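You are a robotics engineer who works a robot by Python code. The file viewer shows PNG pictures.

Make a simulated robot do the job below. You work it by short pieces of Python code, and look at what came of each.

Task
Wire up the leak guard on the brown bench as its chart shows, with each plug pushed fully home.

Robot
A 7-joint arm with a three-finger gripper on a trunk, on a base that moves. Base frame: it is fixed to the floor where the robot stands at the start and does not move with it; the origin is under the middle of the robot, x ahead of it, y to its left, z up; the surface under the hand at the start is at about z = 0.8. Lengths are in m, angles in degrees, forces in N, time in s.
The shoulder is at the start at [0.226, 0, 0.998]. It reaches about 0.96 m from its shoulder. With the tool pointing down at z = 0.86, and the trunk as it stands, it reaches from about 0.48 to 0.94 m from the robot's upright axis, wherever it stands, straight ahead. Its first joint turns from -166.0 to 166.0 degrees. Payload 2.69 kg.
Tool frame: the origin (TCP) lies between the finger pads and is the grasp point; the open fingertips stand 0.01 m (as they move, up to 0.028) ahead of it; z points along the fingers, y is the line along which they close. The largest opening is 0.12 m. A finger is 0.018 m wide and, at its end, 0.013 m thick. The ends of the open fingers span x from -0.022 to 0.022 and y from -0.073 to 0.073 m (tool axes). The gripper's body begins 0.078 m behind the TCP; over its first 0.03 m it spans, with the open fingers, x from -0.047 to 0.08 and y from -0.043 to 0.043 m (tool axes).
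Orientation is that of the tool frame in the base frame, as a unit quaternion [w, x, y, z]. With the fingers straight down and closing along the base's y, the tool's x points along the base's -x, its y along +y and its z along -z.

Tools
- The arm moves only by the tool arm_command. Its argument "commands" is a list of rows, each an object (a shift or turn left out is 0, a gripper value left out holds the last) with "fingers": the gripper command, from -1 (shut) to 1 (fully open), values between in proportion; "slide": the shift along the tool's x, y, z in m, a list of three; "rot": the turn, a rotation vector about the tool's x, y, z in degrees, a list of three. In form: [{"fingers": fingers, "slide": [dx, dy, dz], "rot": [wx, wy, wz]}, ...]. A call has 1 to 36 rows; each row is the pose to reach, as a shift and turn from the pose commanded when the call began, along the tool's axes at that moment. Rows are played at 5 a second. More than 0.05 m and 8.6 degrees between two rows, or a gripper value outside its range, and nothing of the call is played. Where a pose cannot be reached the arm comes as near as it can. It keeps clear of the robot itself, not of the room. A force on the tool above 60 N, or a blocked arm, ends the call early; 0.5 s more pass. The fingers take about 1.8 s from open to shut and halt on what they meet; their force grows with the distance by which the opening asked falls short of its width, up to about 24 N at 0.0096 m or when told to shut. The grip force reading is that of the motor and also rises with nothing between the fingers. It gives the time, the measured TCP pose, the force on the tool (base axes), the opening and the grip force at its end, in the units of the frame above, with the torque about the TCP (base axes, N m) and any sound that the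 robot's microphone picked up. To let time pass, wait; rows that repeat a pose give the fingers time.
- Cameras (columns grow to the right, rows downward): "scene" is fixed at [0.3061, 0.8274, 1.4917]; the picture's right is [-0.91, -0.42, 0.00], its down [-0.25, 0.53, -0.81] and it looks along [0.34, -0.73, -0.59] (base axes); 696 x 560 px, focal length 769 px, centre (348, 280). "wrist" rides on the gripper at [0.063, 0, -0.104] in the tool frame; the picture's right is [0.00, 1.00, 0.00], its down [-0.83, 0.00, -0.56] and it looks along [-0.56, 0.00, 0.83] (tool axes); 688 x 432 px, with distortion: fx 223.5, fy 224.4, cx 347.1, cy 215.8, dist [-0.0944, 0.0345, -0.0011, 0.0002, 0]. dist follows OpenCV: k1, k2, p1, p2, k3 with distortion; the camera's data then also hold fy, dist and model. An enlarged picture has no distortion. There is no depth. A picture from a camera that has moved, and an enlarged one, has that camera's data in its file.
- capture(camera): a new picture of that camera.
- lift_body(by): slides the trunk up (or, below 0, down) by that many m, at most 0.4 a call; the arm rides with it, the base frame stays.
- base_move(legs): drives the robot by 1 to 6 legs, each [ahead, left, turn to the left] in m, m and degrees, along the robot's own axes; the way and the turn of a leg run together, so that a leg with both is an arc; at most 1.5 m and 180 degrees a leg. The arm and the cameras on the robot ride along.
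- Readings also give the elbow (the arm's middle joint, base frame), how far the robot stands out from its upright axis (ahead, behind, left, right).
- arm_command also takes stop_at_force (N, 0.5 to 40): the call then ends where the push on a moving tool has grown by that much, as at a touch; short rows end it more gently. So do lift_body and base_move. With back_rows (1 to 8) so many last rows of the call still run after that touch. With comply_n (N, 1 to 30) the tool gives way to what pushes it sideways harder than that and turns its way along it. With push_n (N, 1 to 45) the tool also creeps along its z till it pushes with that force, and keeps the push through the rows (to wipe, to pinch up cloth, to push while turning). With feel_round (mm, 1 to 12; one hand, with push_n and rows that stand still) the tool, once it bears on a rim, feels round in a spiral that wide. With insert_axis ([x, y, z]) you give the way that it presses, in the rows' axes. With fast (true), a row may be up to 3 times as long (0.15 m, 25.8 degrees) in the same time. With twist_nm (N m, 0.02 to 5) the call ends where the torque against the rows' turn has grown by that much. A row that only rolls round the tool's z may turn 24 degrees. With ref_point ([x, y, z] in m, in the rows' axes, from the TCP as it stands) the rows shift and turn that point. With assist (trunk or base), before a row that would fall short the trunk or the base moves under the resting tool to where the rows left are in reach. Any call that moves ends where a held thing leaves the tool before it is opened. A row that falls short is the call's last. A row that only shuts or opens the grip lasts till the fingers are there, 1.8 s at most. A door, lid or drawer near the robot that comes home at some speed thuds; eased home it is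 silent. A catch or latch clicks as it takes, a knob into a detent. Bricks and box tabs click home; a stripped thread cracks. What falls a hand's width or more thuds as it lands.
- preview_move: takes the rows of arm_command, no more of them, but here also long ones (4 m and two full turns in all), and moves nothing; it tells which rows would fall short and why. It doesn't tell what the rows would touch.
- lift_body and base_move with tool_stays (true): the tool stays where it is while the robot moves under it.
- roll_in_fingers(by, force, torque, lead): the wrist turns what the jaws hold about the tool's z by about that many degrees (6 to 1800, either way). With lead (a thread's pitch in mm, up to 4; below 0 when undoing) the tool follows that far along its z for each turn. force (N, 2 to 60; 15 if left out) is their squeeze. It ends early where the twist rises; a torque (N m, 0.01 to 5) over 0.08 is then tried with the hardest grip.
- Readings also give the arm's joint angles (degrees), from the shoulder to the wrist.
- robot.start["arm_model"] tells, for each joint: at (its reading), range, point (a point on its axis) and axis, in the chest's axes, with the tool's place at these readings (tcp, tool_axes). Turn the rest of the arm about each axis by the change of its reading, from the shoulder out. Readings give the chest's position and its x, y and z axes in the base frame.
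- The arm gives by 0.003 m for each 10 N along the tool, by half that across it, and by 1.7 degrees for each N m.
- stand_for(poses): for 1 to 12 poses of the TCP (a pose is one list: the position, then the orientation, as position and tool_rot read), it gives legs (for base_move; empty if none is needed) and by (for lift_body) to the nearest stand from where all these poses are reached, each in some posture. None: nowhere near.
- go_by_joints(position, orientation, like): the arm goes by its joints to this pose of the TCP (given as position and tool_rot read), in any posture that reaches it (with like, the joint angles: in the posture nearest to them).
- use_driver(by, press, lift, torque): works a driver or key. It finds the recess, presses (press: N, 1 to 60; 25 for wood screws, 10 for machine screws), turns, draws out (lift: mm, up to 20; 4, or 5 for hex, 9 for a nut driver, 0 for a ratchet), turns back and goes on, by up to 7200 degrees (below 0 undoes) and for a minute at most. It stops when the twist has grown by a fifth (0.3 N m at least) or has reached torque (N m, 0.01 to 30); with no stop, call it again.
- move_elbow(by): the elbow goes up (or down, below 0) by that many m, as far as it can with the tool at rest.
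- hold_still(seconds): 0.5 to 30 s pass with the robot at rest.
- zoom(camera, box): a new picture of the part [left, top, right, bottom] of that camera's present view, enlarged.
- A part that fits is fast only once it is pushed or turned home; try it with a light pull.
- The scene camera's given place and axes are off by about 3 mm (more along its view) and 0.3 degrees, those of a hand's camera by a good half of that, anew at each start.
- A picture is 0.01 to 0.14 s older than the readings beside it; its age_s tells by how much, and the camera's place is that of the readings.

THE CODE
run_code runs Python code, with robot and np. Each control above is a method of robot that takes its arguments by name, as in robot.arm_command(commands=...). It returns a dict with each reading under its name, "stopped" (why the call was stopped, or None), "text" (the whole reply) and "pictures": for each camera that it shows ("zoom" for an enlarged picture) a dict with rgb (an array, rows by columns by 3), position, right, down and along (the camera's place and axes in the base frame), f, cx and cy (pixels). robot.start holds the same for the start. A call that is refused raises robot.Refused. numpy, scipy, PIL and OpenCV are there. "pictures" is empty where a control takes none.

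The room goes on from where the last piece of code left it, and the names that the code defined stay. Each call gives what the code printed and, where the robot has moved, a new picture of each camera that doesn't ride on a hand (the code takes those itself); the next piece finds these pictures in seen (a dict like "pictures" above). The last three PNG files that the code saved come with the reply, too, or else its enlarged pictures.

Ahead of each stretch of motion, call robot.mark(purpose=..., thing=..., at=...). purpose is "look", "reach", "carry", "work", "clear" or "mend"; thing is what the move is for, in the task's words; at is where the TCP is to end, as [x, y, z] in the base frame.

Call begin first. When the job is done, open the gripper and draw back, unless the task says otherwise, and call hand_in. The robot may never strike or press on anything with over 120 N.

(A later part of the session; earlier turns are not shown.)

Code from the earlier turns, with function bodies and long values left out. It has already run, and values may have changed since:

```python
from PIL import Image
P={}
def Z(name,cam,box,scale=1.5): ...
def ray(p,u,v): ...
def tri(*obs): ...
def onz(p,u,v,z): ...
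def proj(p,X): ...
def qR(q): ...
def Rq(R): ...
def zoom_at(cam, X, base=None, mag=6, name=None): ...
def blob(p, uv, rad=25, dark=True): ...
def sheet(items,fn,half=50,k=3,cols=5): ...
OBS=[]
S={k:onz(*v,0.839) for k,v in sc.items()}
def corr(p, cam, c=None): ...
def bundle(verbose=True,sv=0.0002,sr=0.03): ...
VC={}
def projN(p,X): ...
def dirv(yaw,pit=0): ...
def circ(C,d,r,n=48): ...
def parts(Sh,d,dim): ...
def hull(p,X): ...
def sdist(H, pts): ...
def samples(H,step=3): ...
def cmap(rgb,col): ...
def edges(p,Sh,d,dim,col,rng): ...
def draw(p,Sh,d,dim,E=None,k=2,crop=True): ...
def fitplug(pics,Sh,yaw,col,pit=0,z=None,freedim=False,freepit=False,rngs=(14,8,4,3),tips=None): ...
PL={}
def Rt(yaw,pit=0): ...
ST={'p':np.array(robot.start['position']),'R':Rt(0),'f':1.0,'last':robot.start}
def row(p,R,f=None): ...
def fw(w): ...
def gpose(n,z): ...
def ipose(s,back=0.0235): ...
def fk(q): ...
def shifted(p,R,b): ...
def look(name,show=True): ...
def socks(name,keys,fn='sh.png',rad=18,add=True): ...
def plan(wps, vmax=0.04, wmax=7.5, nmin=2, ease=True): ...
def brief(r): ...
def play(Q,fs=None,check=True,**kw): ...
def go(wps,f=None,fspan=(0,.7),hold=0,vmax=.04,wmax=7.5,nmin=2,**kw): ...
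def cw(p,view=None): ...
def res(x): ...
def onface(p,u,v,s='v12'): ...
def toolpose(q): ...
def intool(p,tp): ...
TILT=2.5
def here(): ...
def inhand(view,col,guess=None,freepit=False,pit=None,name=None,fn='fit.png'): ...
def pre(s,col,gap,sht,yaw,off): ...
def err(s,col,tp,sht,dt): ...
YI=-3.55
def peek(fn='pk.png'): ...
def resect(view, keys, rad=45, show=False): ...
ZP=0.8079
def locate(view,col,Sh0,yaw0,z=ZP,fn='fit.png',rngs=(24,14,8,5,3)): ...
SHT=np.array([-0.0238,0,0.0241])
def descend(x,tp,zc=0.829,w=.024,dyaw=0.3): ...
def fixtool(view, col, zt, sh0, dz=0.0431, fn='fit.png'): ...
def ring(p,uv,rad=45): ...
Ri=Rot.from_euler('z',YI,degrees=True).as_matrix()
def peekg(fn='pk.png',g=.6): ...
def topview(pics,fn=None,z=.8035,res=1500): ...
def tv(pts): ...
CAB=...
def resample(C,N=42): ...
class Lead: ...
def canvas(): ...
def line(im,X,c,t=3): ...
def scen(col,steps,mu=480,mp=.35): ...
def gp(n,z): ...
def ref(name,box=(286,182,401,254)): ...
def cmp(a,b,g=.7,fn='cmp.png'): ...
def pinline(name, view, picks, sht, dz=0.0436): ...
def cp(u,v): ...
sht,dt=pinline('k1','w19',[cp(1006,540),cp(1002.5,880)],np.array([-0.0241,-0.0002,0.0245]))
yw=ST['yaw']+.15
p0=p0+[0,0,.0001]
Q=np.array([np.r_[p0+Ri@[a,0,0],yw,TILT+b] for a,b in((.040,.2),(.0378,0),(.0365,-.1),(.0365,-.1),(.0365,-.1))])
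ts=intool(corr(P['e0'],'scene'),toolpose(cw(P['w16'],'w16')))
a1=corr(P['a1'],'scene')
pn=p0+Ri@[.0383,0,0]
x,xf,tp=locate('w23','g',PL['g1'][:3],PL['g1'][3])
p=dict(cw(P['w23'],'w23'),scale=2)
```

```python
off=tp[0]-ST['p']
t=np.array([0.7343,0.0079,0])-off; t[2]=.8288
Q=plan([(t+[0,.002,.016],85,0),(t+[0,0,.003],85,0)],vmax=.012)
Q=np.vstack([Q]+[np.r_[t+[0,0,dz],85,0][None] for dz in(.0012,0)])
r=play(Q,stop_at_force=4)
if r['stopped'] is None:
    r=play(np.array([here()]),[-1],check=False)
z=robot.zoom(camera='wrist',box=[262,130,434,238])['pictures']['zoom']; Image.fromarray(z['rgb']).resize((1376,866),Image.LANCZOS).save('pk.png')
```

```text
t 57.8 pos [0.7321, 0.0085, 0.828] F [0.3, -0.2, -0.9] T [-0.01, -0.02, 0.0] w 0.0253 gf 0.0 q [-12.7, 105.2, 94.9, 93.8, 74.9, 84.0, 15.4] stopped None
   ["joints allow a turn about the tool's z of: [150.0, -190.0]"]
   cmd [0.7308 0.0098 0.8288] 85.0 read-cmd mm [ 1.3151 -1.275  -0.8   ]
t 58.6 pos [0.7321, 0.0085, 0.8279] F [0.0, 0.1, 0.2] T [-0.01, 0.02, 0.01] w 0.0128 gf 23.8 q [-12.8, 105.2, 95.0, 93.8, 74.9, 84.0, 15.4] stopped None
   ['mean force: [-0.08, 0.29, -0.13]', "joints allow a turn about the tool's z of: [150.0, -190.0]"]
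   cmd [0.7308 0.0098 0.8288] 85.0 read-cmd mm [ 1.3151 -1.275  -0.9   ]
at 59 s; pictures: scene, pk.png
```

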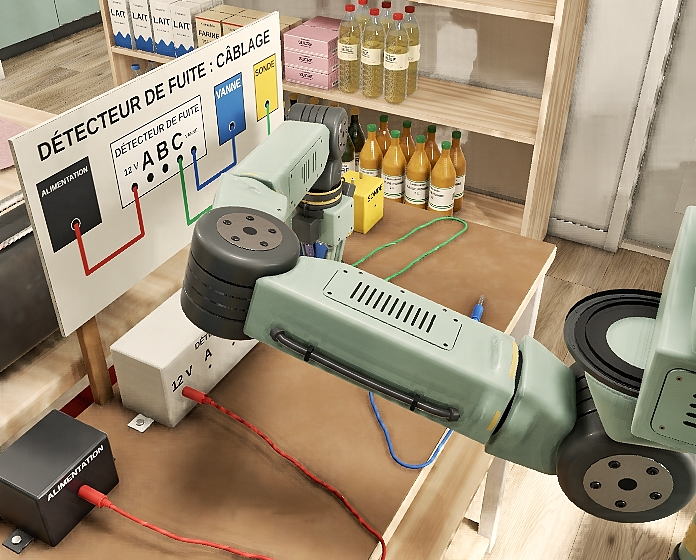

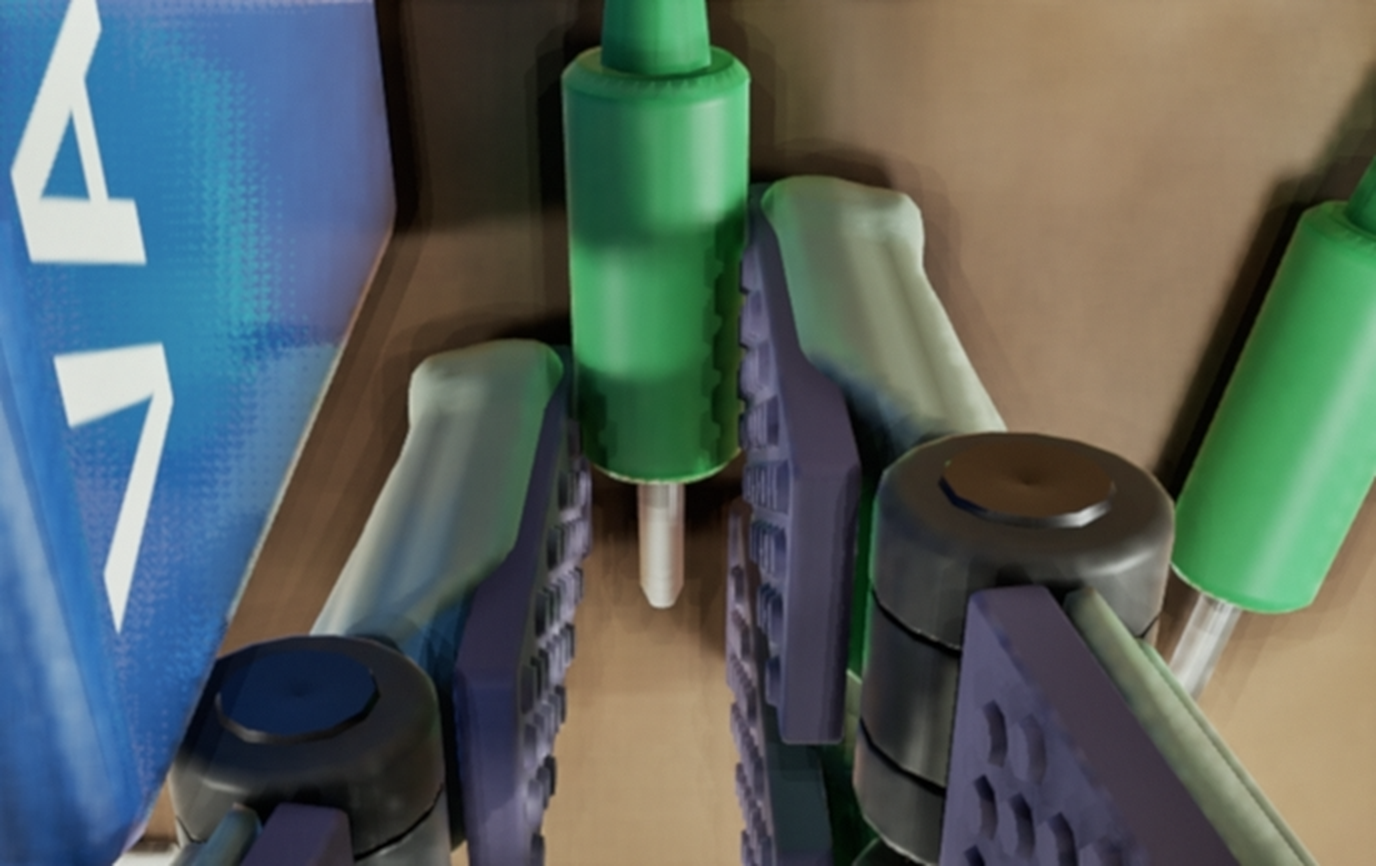

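```python
t=np.array([0.7290,0.046,0])-off; t[2]=.8288
robot.mark(purpose='carry',thing='green plug out from beside the valve box, to grip its body',at=list(map(float,t)))
p0=ST['p'].copy()
r=go([((p0+t)/2+[0,0,.0015],82,0),(t,79,0)],vmax=.012,stop_at_force=5)
assert r['stopped'] is None
r=play(np.array([here()]),[fw(.023)],check=False)
Sh=t+off-dirv(79)*.001; Sh[2]=ZP
t2=Sh-Rt(79,TILT)@SHT-off; t2[2]=.8292
robot.mark(purpose='reach',thing='body of the green plug',at=list(map(float,t2)))
r=go([((t+t2)/2+[0,0,.0015],79,1.2),(t2,79,TILT)],vmax=.008,stop_at_force=4)
look('w24')
x,xf,tp=locate('w24','g',Sh,79)
```

```text
t 60.9 pos [0.7255, 0.0483, 0.8289] F [-0.4, -0.1, -0.4] T [0.01, 0.0, 0.01] w 0.0128 gf 24.0 q [-19.1, 105.4, 93.7, 99.7, 75.3, 83.8, 21.4] stopped None
   ["joints allow a turn about the tool's z of: [150.0, -200.0]"]
   cmd [0.7255 0.0479 0.8288] 79.0 read-cmd mm [0.0151 0.425  0.1   ]
t 61.4 pos [0.7253, 0.048, 0.8289] F [-0.3, -0.3, 0.6] T [0.01, 0.02, -0.03] w 0.0223 gf 0.1 q [-19.0, 105.4, 93.7, 99.7, 75.2, 83.8, 21.4] stopped None
   ['mean force: [0.08, 0.29, -0.45]', "joints allow a turn about the tool's z of: [150.0, -200.0]"]
   cmd [0.7255 0.0479 0.8288] 79.0 read-cmd mm [-0.1849  0.125   0.1   ]
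t 63.1 pos [0.7221, 0.0218, 0.8293] F [0.3, -0.1, 0.3] T [0.01, 0.0, 0.03] w 0.0223 gf 0.1 q [-13.5, 106.1, 95.0, 96.5, 75.1, 85.8, 19.4] stopped None
   ["joints allow a turn about the tool's z of: [150.0, -200.0]"]
   cmd [0.7206 0.0225 0.8292] 79.0 read-cmd mm [ 1.5435 -0.7209  0.1   ]
plug [ 0.7264  0.0467  0.8079 79.7269] in tool [-0.0242 -0.0003  0.0251] | free depth [ 0.7263  0.0462  0.8086 79.6866] [-0.0237 -0.0002  0.0245] 187
tool [0.7214 0.0219 0.832 ] off [ 0.0008 -0.0006  0.0028] rot [-0.1136  0.0445 -0.0992]
at 63 s; pictures: scene, w24.png, fit.png
```

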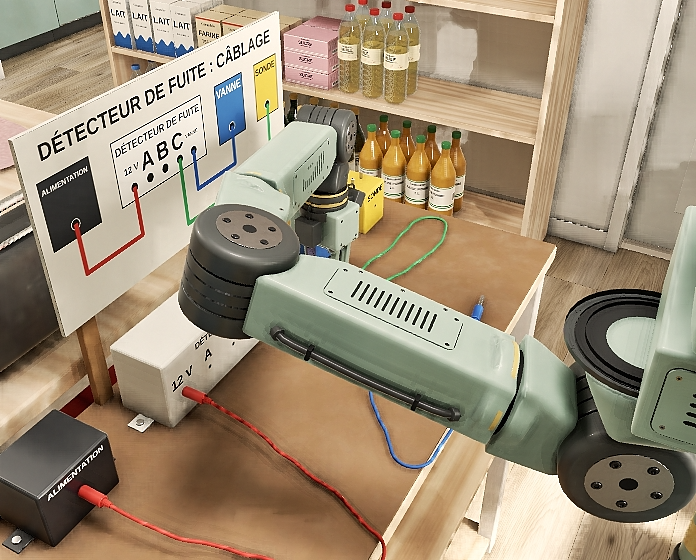

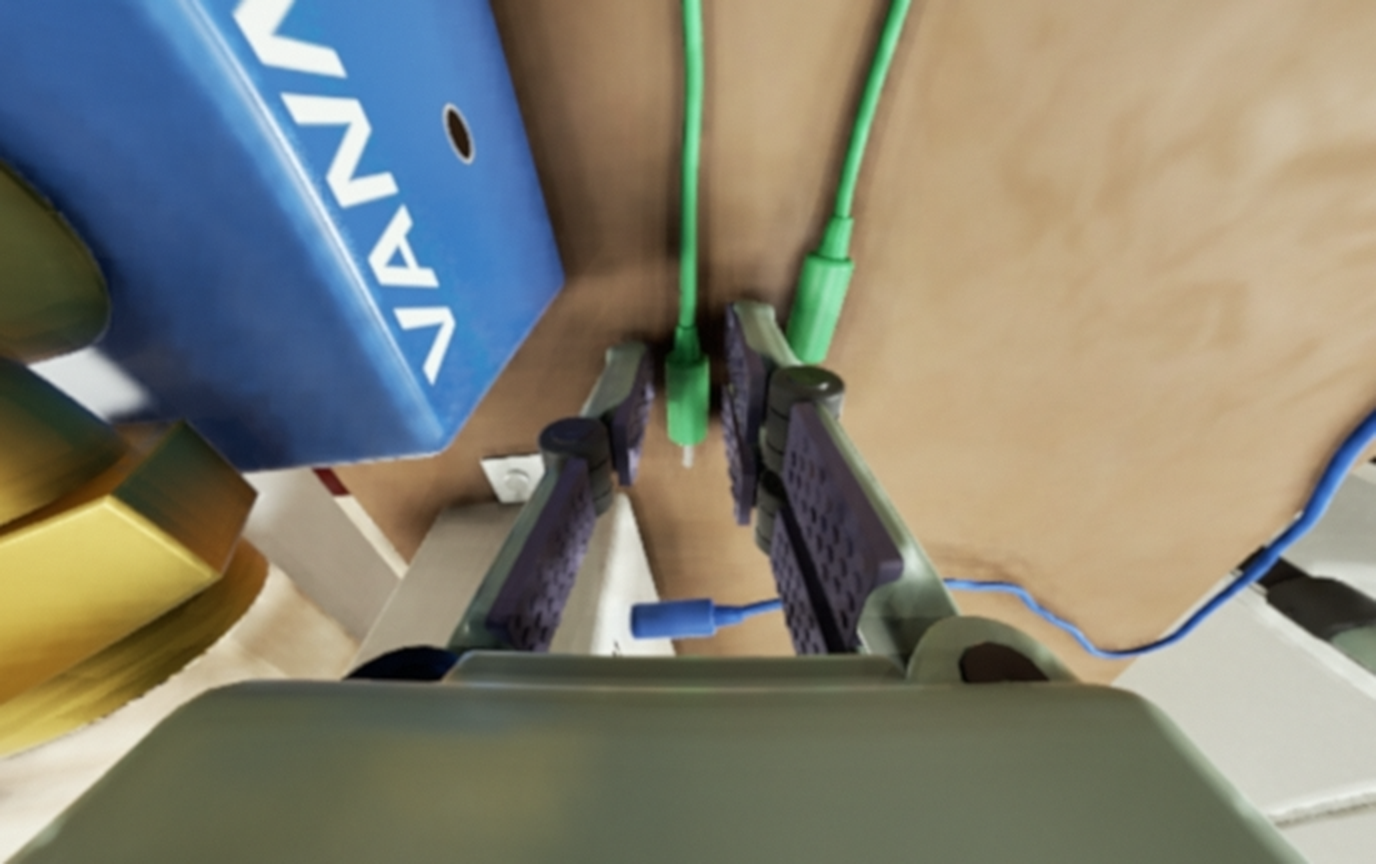

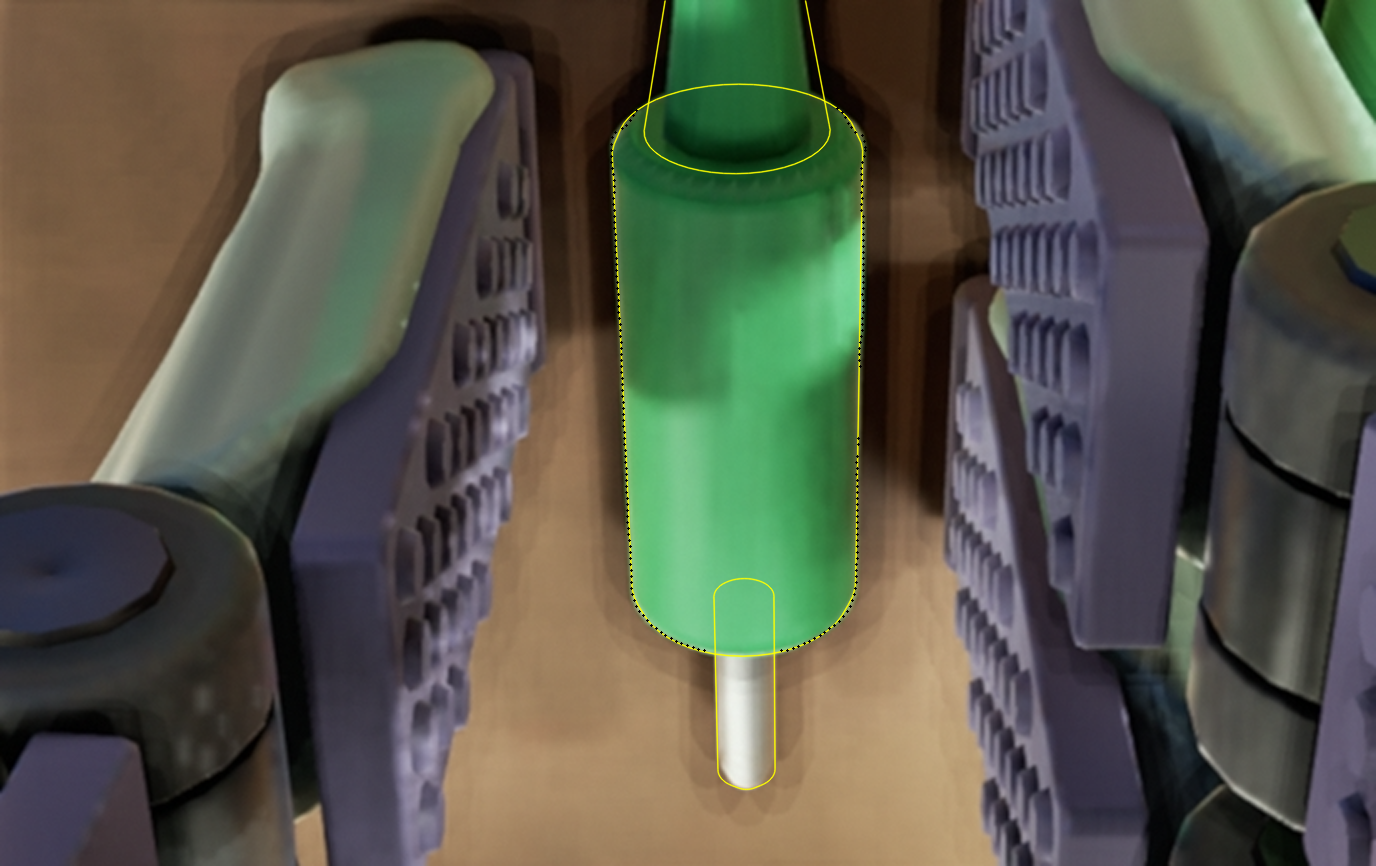

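```python
r=play(np.array([here()]),[-1],check=False)
look('w25',show=False)
sht,dt,gy=fixtool('w25','g',.0243,[-.024,0],fn='fit0.png')
GB=(286,178,401,250); ref('k0',GB)
topview(corr(robot.capture(camera='scene')['pictures']['scene'],'scene'),'top2.png')
paths={'direct':[((.712,.03),72),((.712,-.10),35),((.715,-.20),0)],
'late':[((.712,.03),75),((.705,-.10),70),((.705,-.17),45),((.715,-.203),0)],
'early':[((.712,.03),70),((.715,-.03),15),((.715,-.12),-3),((.715,-.203),-3)],
'over':[((.712,.03),72),((.70,-.10),35),((.675,-.22),0),((.69,-.235),-5),((.715,-.204),-3)],
'over2':[((.712,.03),72),((.70,-.10),30),((.67,-.20),-15),((.68,-.26),-15),((.715,-.204),-3)]}
for nm,pa in paths.items():
    out=[]
    for mu,mp in((400,.3),(500,.35),(500,.5),(700,.5)):
        L=Lead(CAB['g'],mu,mp); L.move(0,(.7264,.046),79,6)
        for p_,h in pa: L.move(0,p_,h,8)
        L.move(0,S['sonde'][:2],YI,4); a,h=L.pose(-1); out.append('(%.3f %.3f %3.0f)'%(a[0],a[1],h))
    print(nm,*out)
```

```text
t 63.9 pos [0.722, 0.022, 0.8294] F [-0.6, -0.1, 0.8] T [-0.01, 0.02, 0.01] w 0.0129 gf 23.9 q [-13.6, 106.1, 95.0, 96.5, 75.1, 85.8, 19.4] stopped None
   ['mean force: [-0.08, -0.2, 0.18]', "joints allow a turn about the tool's z of: [150.0, -200.0]"]
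   cmd [0.7206 0.0225 0.8292] 79.0 read-cmd mm [ 1.4435 -0.5209  0.2   ]
in tool [-0.0235 -0.      0.0243] [-0.999   0.0015  0.0436] yaw in grip 0.08398926689333291 95
direct (0.661 -0.070  53) (0.680 -0.022  52) (0.690 0.010  54) (0.689 0.017  65)
late (0.680 -0.029  48) (0.689 0.005  53) (0.691 0.015  56) (0.689 0.017  66)
early (0.656 -0.078  54) (0.666 -0.054  57) (0.680 -0.021  58) (0.687 0.016  72)
over (0.645 -0.114  37) (0.672 -0.045  43) (0.690 0.005  46) (0.691 0.016  57)
over2 (0.645 -0.124  34) (0.644 -0.105  46) (0.686 -0.009  39) (0.665 -0.061  56)
at 64 s; pictures: scene, fit0.png, top2.png
```

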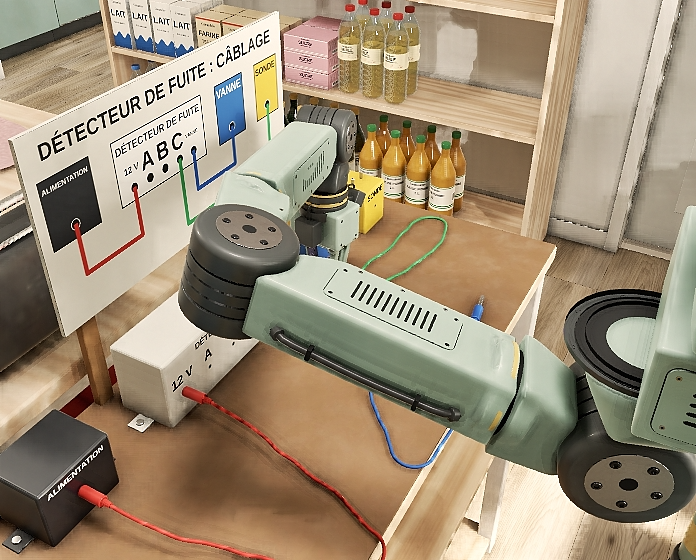

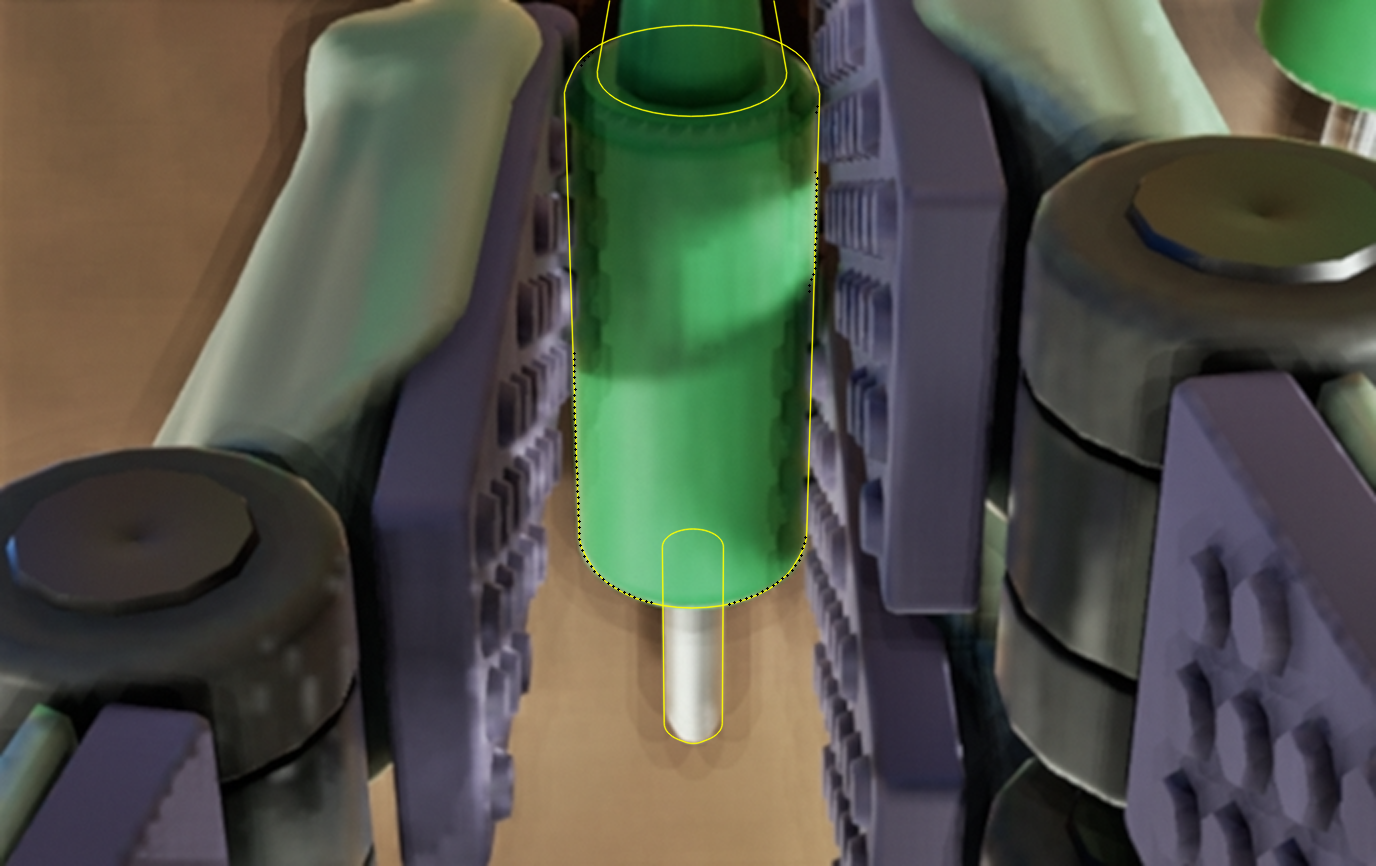

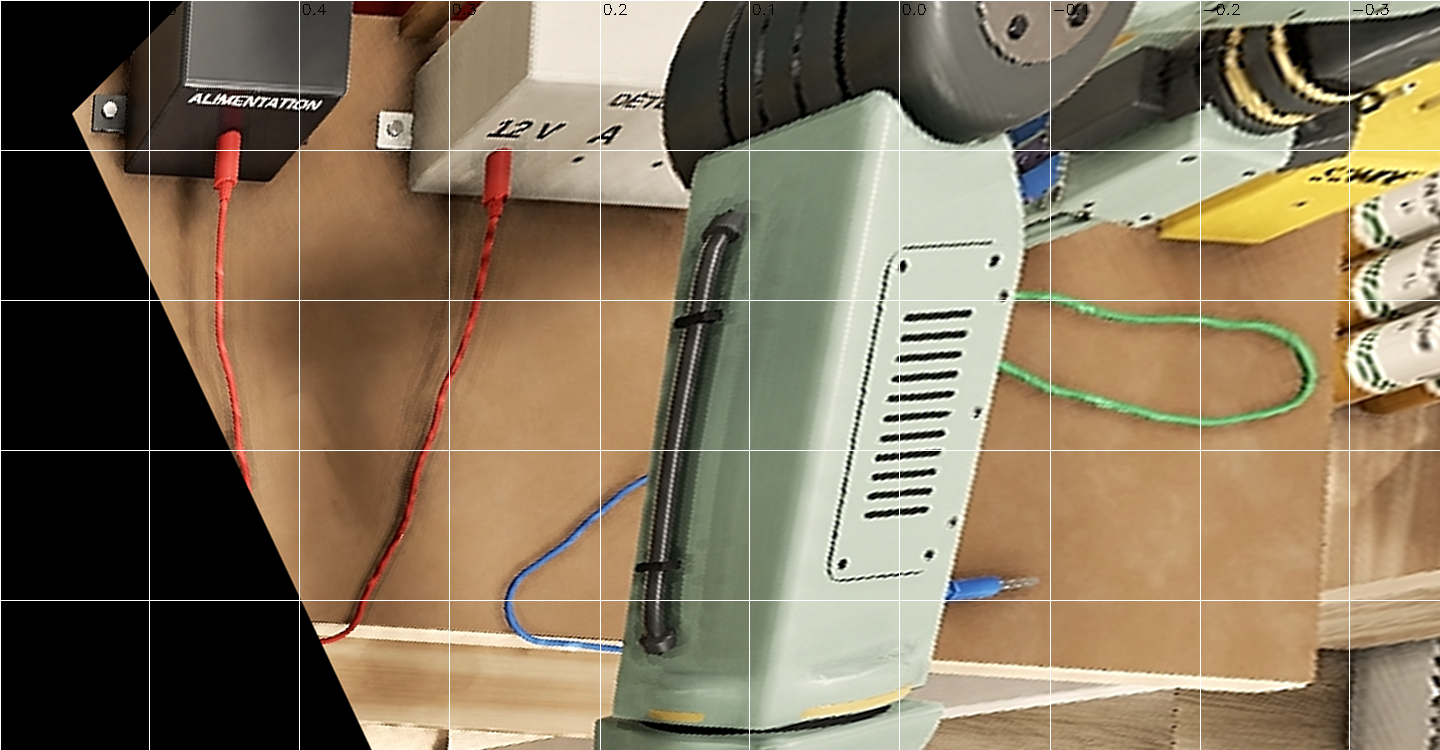

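```python
yw=YI-.05
t=pre('sonde','g',.0065,sht,yw,np.array([.0012,-.001,.0026])); print(t,yw)
robot.mark(purpose='carry',thing='green plug to the SONDE socket',at=list(map(float,t)))
p0=ST['p'].copy()
r=go([(p0+[-.005,0,.018],78,TILT),([.703,-.002,.858],75,TILT),([.695,-.12,.862],70,TILT),([.686,-.187,.863],44,TILT),(t-dirv(YI)*.007,6,TILT),(t,yw,TILT)],vmax=.025)
look('w26')
ref('k1',GB); cmp('k0','k1')
o=socks('w26',['sonde','vanne'],rad=45,add=False)
```

```text
[ 0.6924 -0.2006  0.8629] -3.5999999999999996
t 68.4 pos [0.6926, -0.2026, 0.8634] F [0.5, 0.2, 0.4] T [0.01, -0.02, 0.02] w 0.0129 gf 23.6 q [21.8, 102.0, 93.4, 60.7, 80.4, 92.3, 101.3] stopped None
   ["joints allow a turn about the tool's z of: [70.0, -280.0]"]
   cmd [ 0.6924 -0.2006  0.8629] -3.5999999999999996 read-cmd mm [ 0.2471 -1.967   0.4707]
sonde [  3.2 -11.2] vanne [  2.5 -11.2]
at 68 s; pictures: scene, w26.png, cmp.png, sh.png
```

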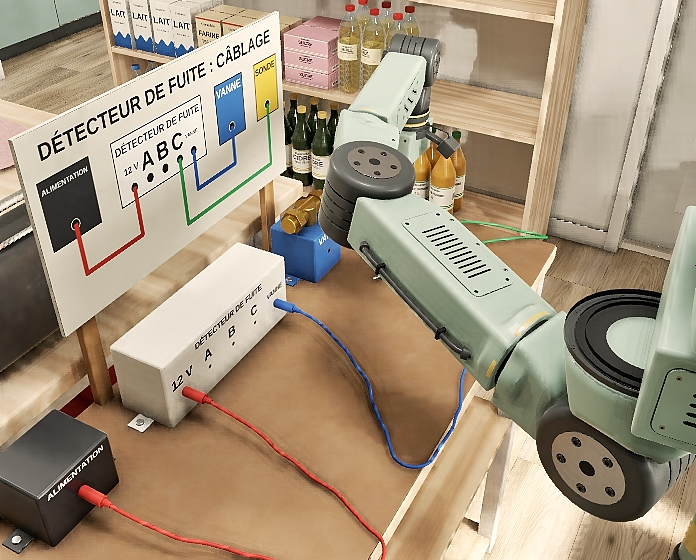

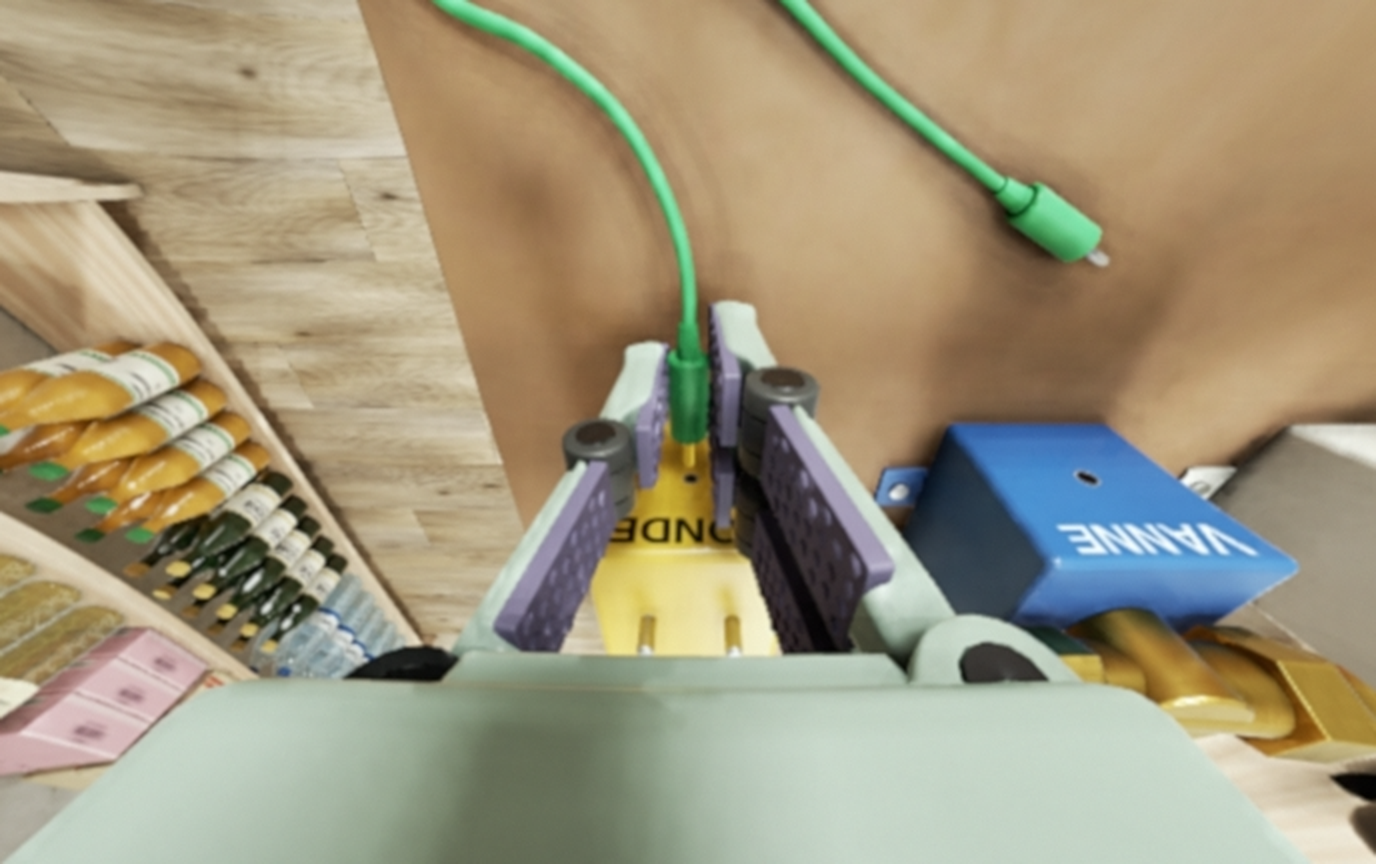

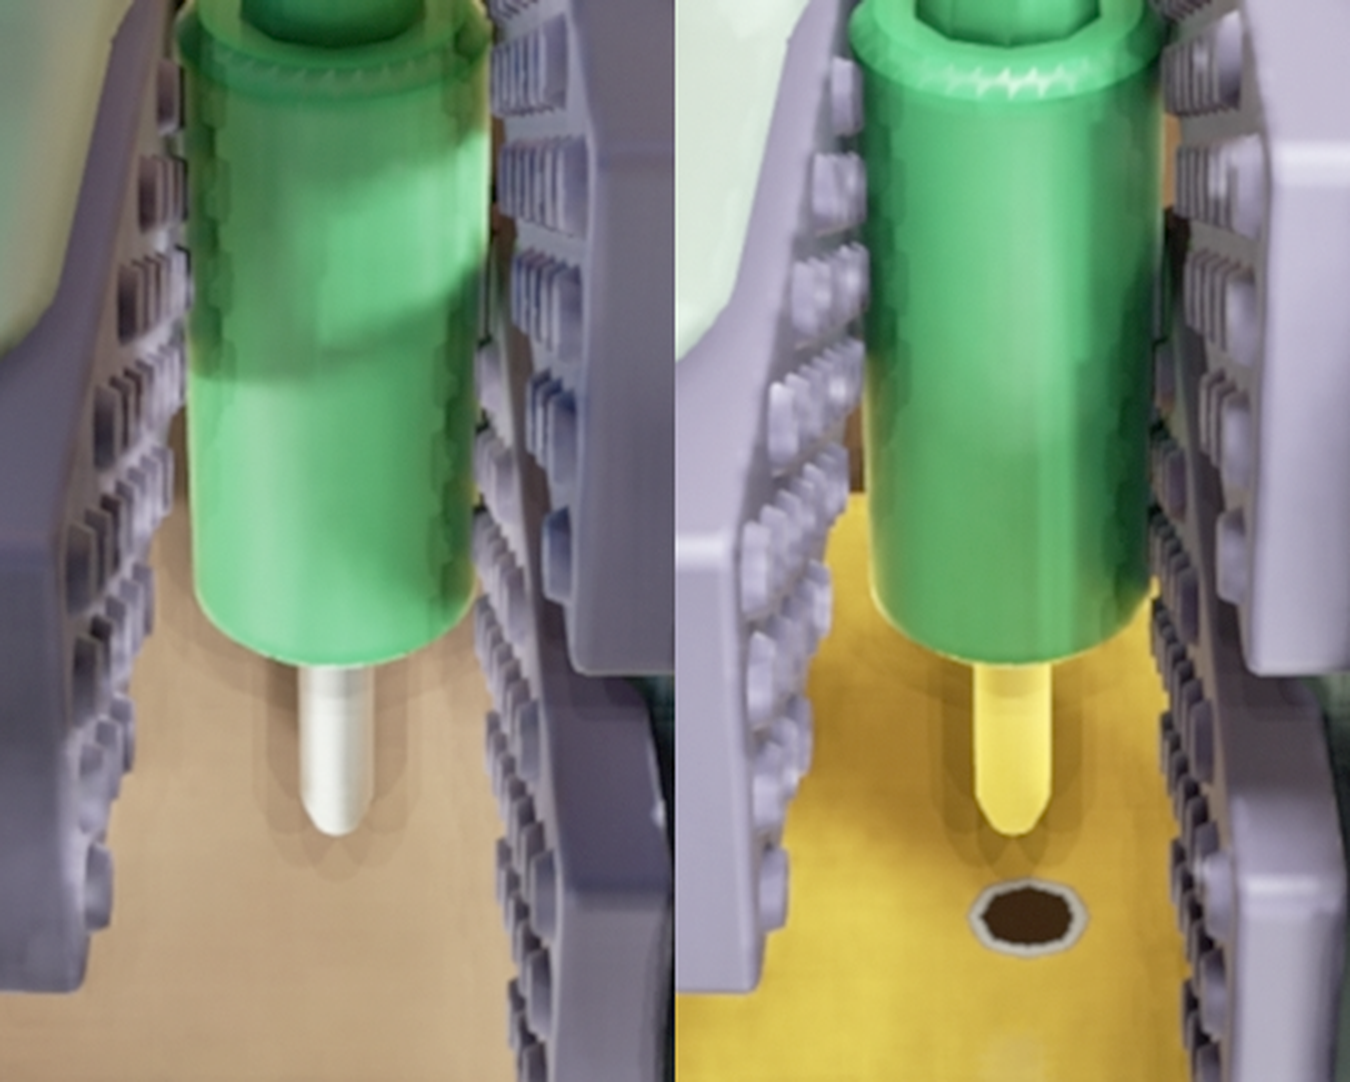

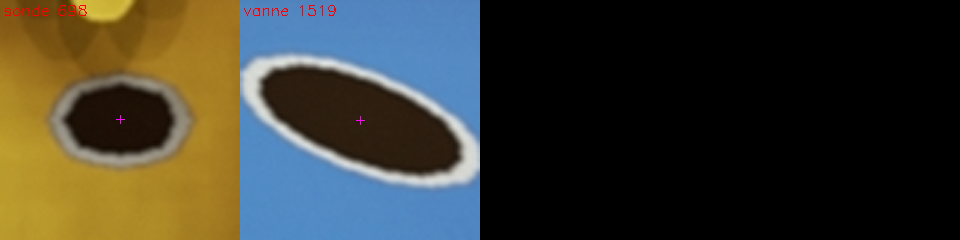

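```python
OBS.extend(o); bundle(1,sv=0.0007,sr=0.04); print(VC['w26']*1000)
tp=toolpose(cw(P['w26'],'w26')); print(tp[0]-ST['p'])
sht,dt=pinline('k1','w26',[cp(1012.5,675),cp(1013,790)],np.array([-0.0235,0,0.0243]))
dt=np.array([-.999,.002,.0436])
e=err('sonde','g',tp,sht,dt)
p=dict(cw(P['w26'],'w26'),scale=2); a=onz(p,1085,247,ZP);b=onz(p,1027,200,ZP);yaw0=np.degrees(np.arctan2(*(a-b)[[1,0]]));print(a,b,yaw0)
x2,_,_=locate('w26','g',a,yaw0,rngs=(40,24,14,8,5,3))
```

```text
cost 13.3 n 38
scene [-0.0331 -0.0676 -0.6432] [ 0.206  -0.0584 -0.1514]
wrist [ 1.3408 -0.1417  0.4103] [ 0.0413 -0.0693 -0.0516] sd [0.494  0.9111 1.1801] [0.0776 0.0464 0.0629]
A [0.7664 0.2495 0.8421] [0.46 0.53 1.48]
B [0.7633 0.1995 0.8421] [0.45 0.53 1.48]
C [0.7601 0.1496 0.8421] [0.45 0.53 1.48]
alim [0.7802 0.4692 0.8421] [0.61 0.62 1.48]
detV [0.757  0.0997 0.8421] [0.47 0.55 1.48]
sonde [ 0.7379 -0.2043  0.8421] [0.67 0.7  1.48]
v12 [0.7695 0.2994 0.8421] [0.48 0.55 1.48]
vanne [ 0.7477 -0.0499  0.8421] [0.53 0.62 1.48]
[-0.1672  0.8776 -0.2026 -0.126   0.0075  0.161 ]
[ 0.0011 -0.0014  0.0022]
[-0.0235 -0.      0.0243] [-0.999   0.0036  0.0436]
socket - tip (along,left,up) mm [5.9603 0.7152 0.1424] plug yaw -3.63892668893614 pitch 0.11498095150683832
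[ 0.6697 -0.0627  0.8079] [ 0.654  -0.089   0.8079] 59.13397362914006
plug [ 0.669  -0.0645  0.8079 60.869 ] in tool [0.0359 0.136  0.0549] | free depth [ 0.669  -0.0645  0.8079 60.8724] [0.0359 0.136  0.0549] 201
tool [ 0.6934 -0.202   0.8651] off [ 0.0011 -0.0014  0.0022] rot [ 0.3269 -0.1142  0.1397]
at 68 s; pictures: fit.png
```

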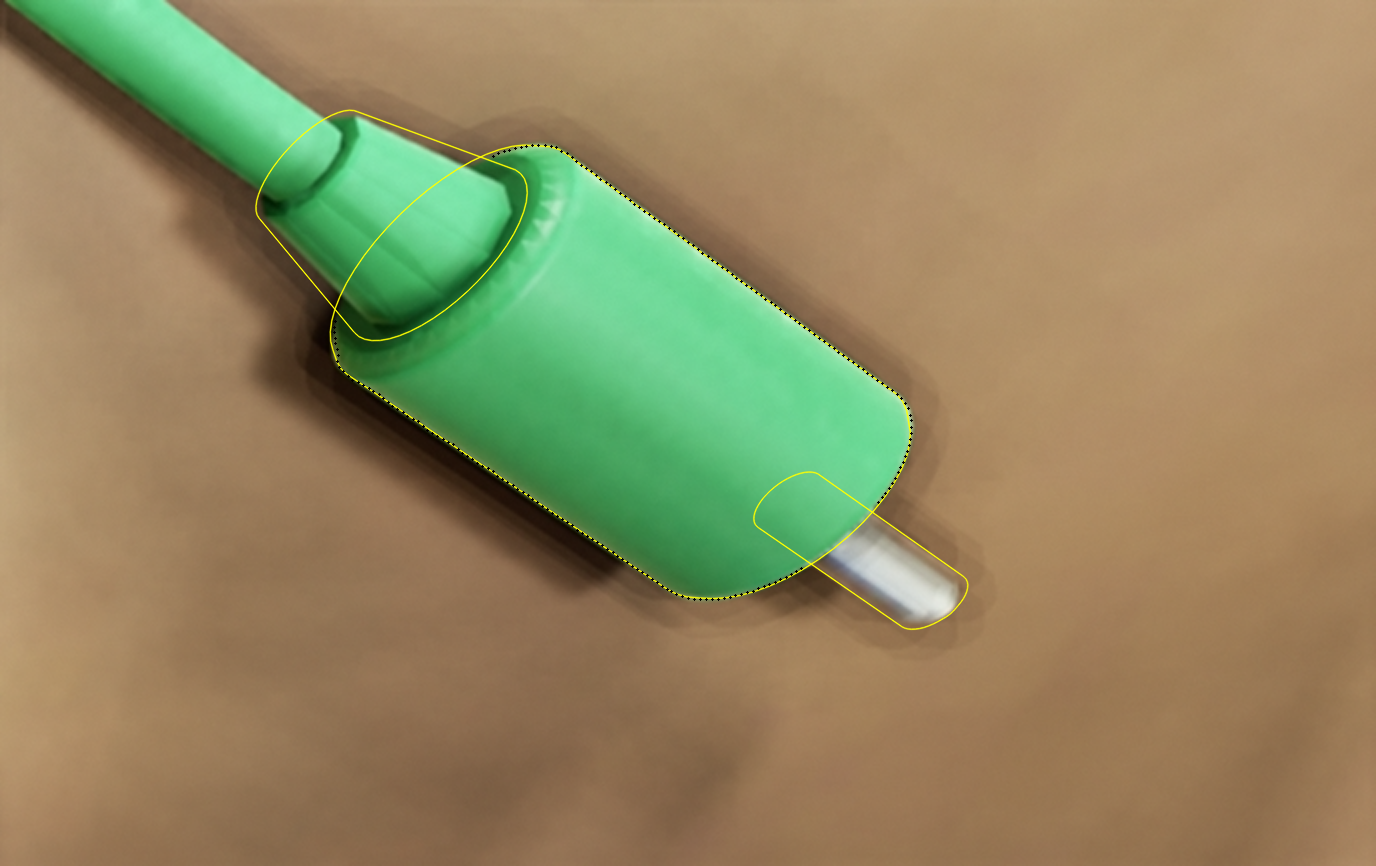

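```python
PL['g2']=x2
robot.mark(purpose='work',thing='push the green plug into the SONDE socket',at=list(map(float,ST['p']+Ri@[.020,.0006,0])))
p0=ST['p']+Ri@[0,.0006,0]; yw=ST['yaw']+.05
Q=np.array([np.r_[p0+Ri@[a,0,0],yw,TILT] for a in(.002,.004,.0055,.007,.0085,.010)])
r=play(Q,stop_at_force=6)
ref('k2',GB); cmp('k1','k2'); look('w27',show=False)
tp=resect('w27',['vanne']); e=err('sonde','g',tp,sht,dt)
```

```text
t 70.0 pos [0.7027, -0.2008, 0.8626] F [-1.5, -1.4, -1.4] T [-0.03, 0.04, -0.07] w 0.0129 gf 23.9 q [22.1, 101.8, 93.5, 58.6, 80.5, 92.4, 103.1] stopped None
   ["joints allow a turn about the tool's z of: [70.0, -280.0]"]
   cmd [ 0.7024 -0.2007  0.8629] -3.55 read-cmd mm [ 0.3291 -0.1467 -0.3293]
resect w27 [ 0.55  0.19 -0.55 -0.03  0.11  0.02] [0.1 0. ]
socket - tip (along,left,up) mm [-3.182   0.5152  0.4885] plug yaw -3.6626941229155654 pitch 0.0002866294343384208
at 70 s; pictures: scene, cmp.png
```

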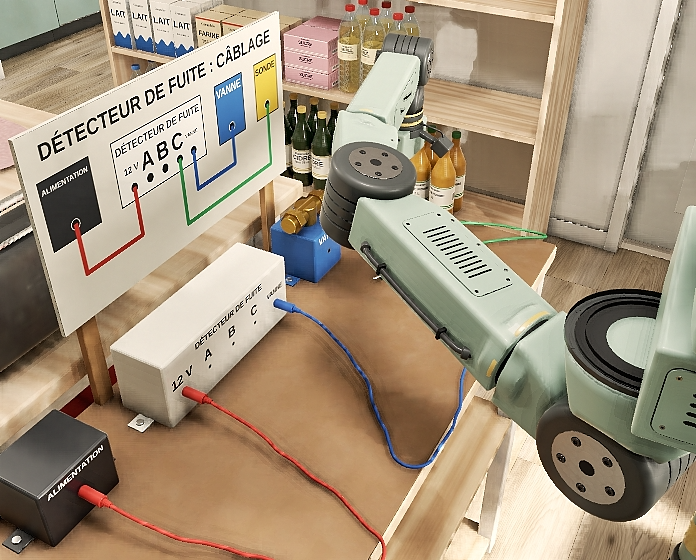

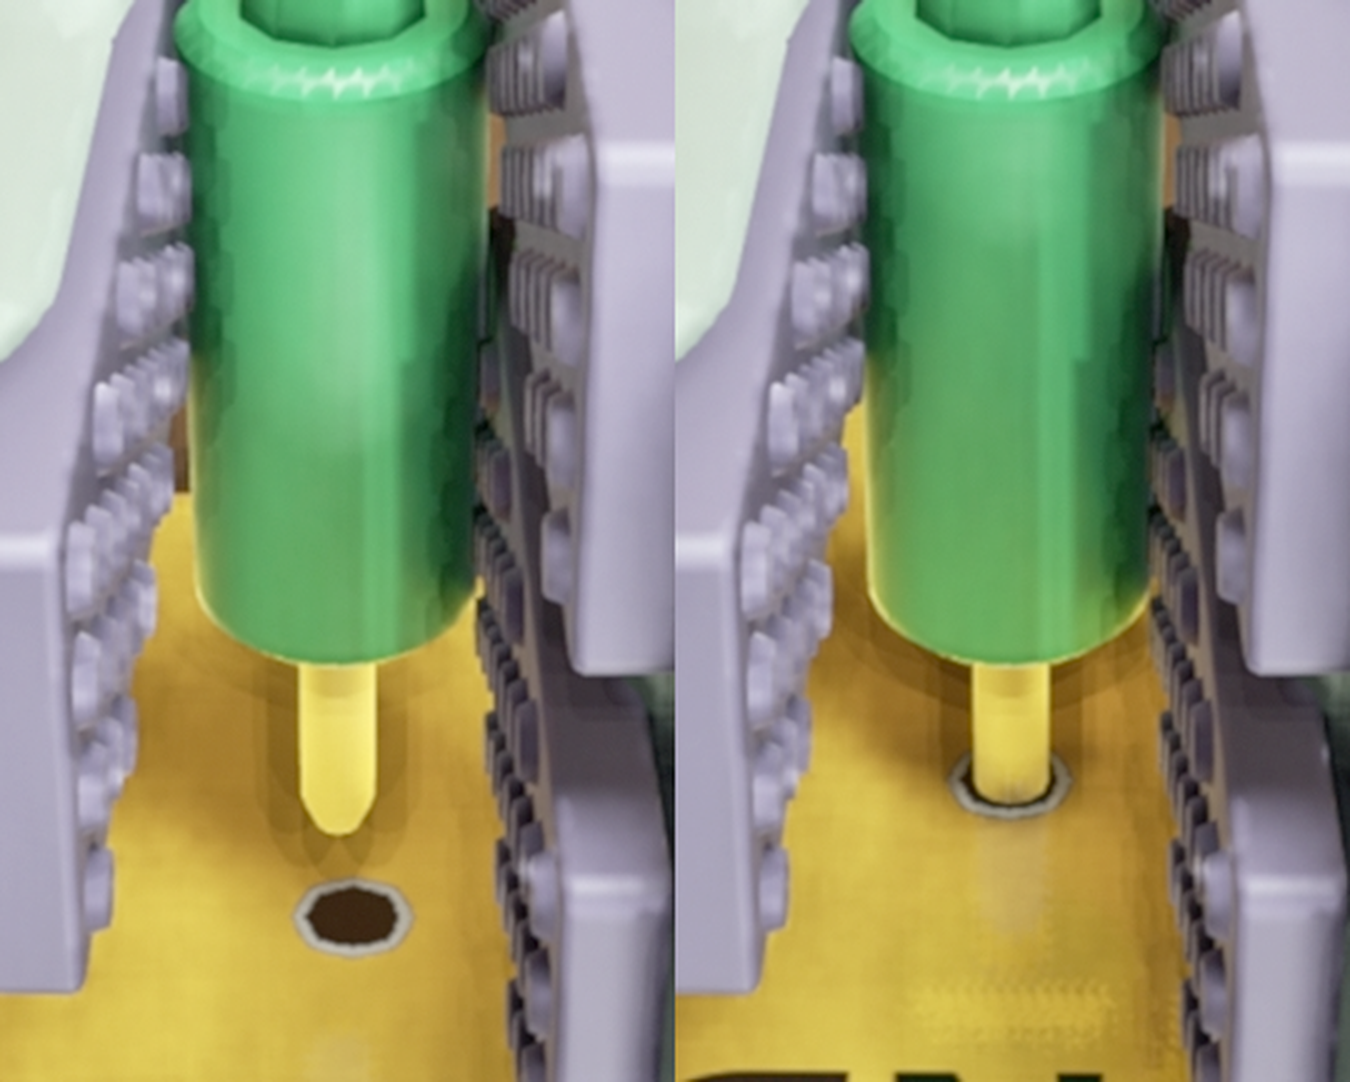

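```python
p0=p0+Ri@[0,-.0002,-.0002]
Q=np.array([np.r_[p0+Ri@[a,0,0],yw,TILT+b] for a,b in((.0125,0),(.015,0),(.0175,0),(.020,.1),(.022,.2),(.0238,.3),(.0253,.4),(.0265,.5),(.0265,.5),(.0265,.5))])
r=play(Q,stop_at_force=20)
z=peekg(); look('w28',show=False)
tp=resect('w28',['vanne']); e=err('sonde','g',tp,sht,dt)
```

```text
t 72.2 pos [0.7135, -0.2024, 0.8628] F [-11.8, 4.8, -0.7] T [0.12, 0.27, 0.13] w 0.0129 gf 24.1 q [23.7, 101.4, 94.0, 54.3, 80.6, 93.1, 105.6] stopped None
   ['mean force: [-12.25, 4.82, -0.82]', "joints allow a turn about the tool's z of: [60.0, -280.0]", 'heard: snap']
   cmd [ 0.7188 -0.2019  0.8627] -3.55 read-cmd mm [-5.3269 -0.5254  0.0707]
resect w28 [-0.75 -0.14  0.75  0.02 -0.13 -0.01] [-0.1 -0. ]
socket - tip (along,left,up) mm [-14.6083   0.3788   0.5775] plug yaw -3.3967557562175896 pitch -0.190056509727356
at 72 s; pictures: scene, pk.png
```

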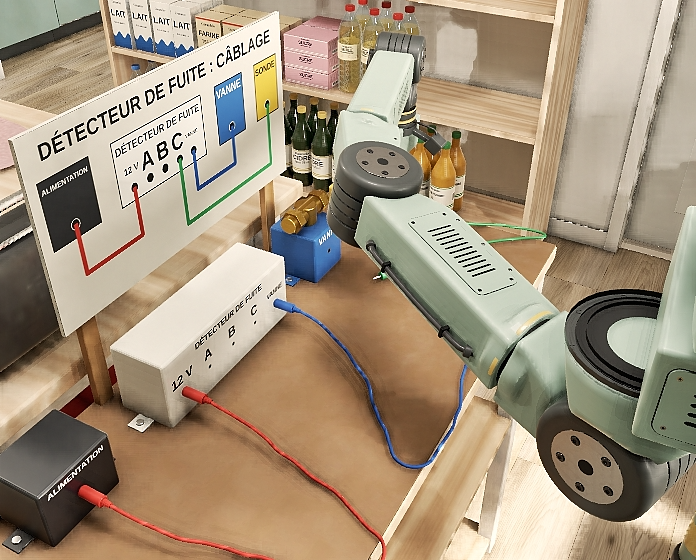

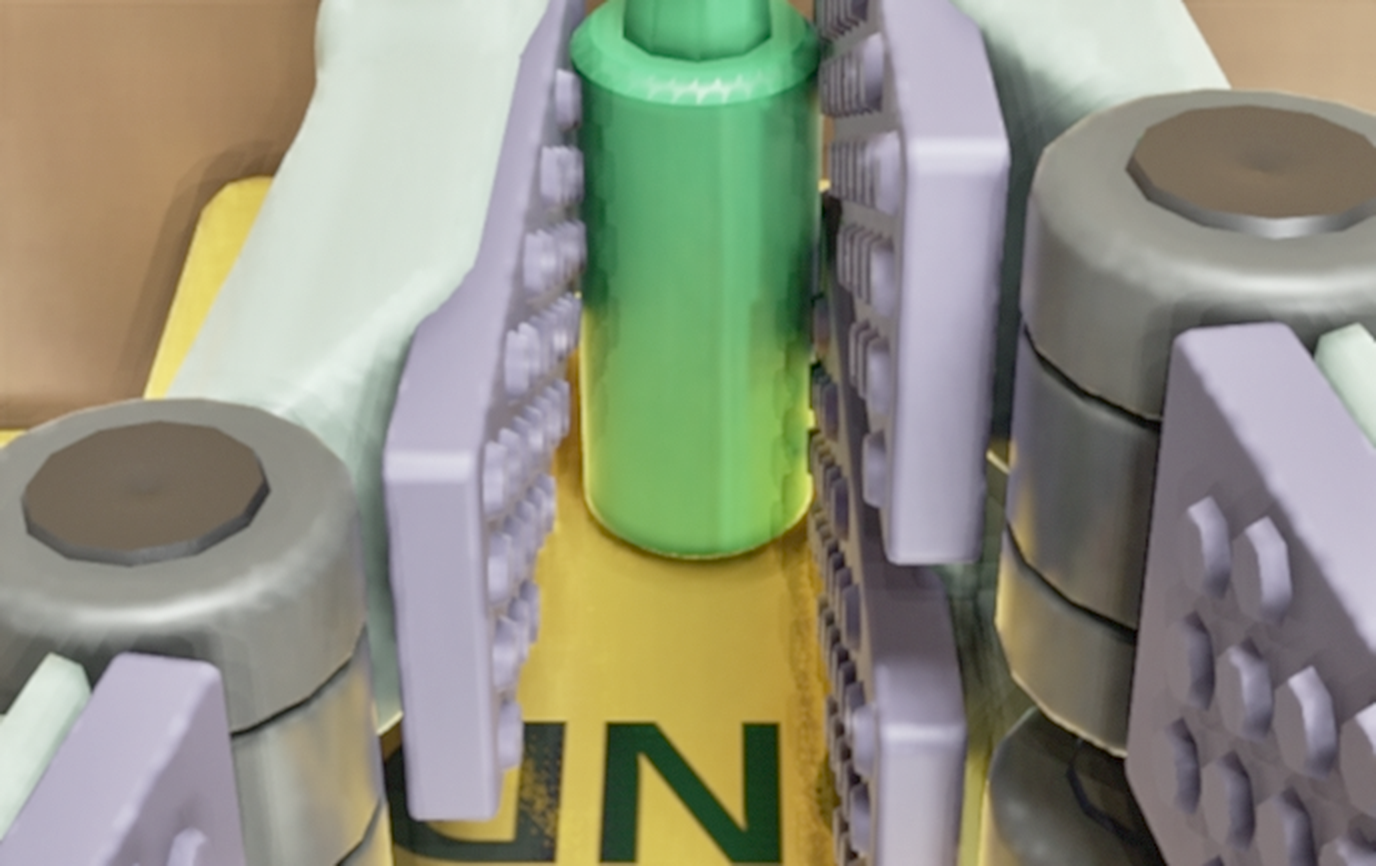

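```python
robot.mark(purpose='work',thing='light pull on the green plug in the SONDE socket',at=list(map(float,p0+Ri@[.0192,0,0])))
Q=np.array([np.r_[p0+Ri@[a,0,0],yw,TILT+b] for a,b in((.023,.2),(.0205,0),(.0192,-.1),(.0192,-.1),(.0192,-.1))])
r=play(Q)
z=peekg(); look('w29',show=False)
tp=resect('w29',['vanne']); e=err('sonde','g',tp,sht,dt)
assert e[0]<-.0139 and r['contact_force'][0]>1.5
pn=p0+Ri@[.0207,0,0]
robot.mark(purpose='clear',thing='green plug in the SONDE socket',at=list(map(float,pn+Ri@[-.008,0,.022])))
r=play(np.array([np.r_[pn,yw,TILT]]*3),[fw(.028)]*3)
robot.mark(purpose='reach',thing='second blue plug',at=[0.507,-0.037,0.829])
r=go([(pn+Ri@[-.006,0,.020],yw,TILT),([0.62,-0.125,0.895],-42,TILT),([0.507,-0.036,0.868],-85,TILT)],vmax=.03)
look('w30')
```

```text
t 73.3 pos [0.7134, -0.2021, 0.8626] F [2.5, -3.1, -1.0] T [-0.09, 0.0, -0.1] w 0.0129 gf 24.6 q [22.8, 101.5, 93.7, 55.9, 80.8, 92.4, 104.9] stopped None
   ['mean force: [1.41, -2.68, -0.31]', "joints allow a turn about the tool's z of: [60.0, -280.0]"]
   cmd [ 0.7115 -0.2014  0.8627] -3.55 read-cmd mm [ 1.8591 -0.6774 -0.1293]
resect w29 [-0.4   0.78  0.39 -0.06 -0.08  0.07] [-0.1  0.1]
socket - tip (along,left,up) mm [-14.991    0.0801   0.5981] plug yaw -3.384783500494014 pitch 0.2043179163381076
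t 74.0 pos [0.7131, -0.2018, 0.8628] F [0.3, -0.1, -0.6] T [0.01, -0.03, -0.02] w 0.0273 gf 0.0 q [23.3, 101.6, 93.8, 54.9, 80.6, 93.0, 105.4] stopped None
   ['mean force: [0.42, -0.01, -0.18]', "joints allow a turn about the tool's z of: [60.0, -280.0]"]
   cmd [ 0.713  -0.2015  0.8627] -3.55 read-cmd mm [ 0.062  -0.2845  0.0707]
t 77.9 pos [0.508, -0.0379, 0.8698] F [0.8, 0.5, -0.2] T [0.04, 0.02, 0.02] w 0.0273 gf 0.1 q [-4.5, 100.3, 79.2, 120.2, 76.8, 91.7, 148.0] stopped None
   ["joints allow a turn about the tool's z of: [20.0, -320.0]"]
   cmd [ 0.507 -0.036  0.868] -85.00000000000003 read-cmd mm [ 1.  -1.9  1.8]
at 78 s; pictures: scene, pk.png, w30.png
```

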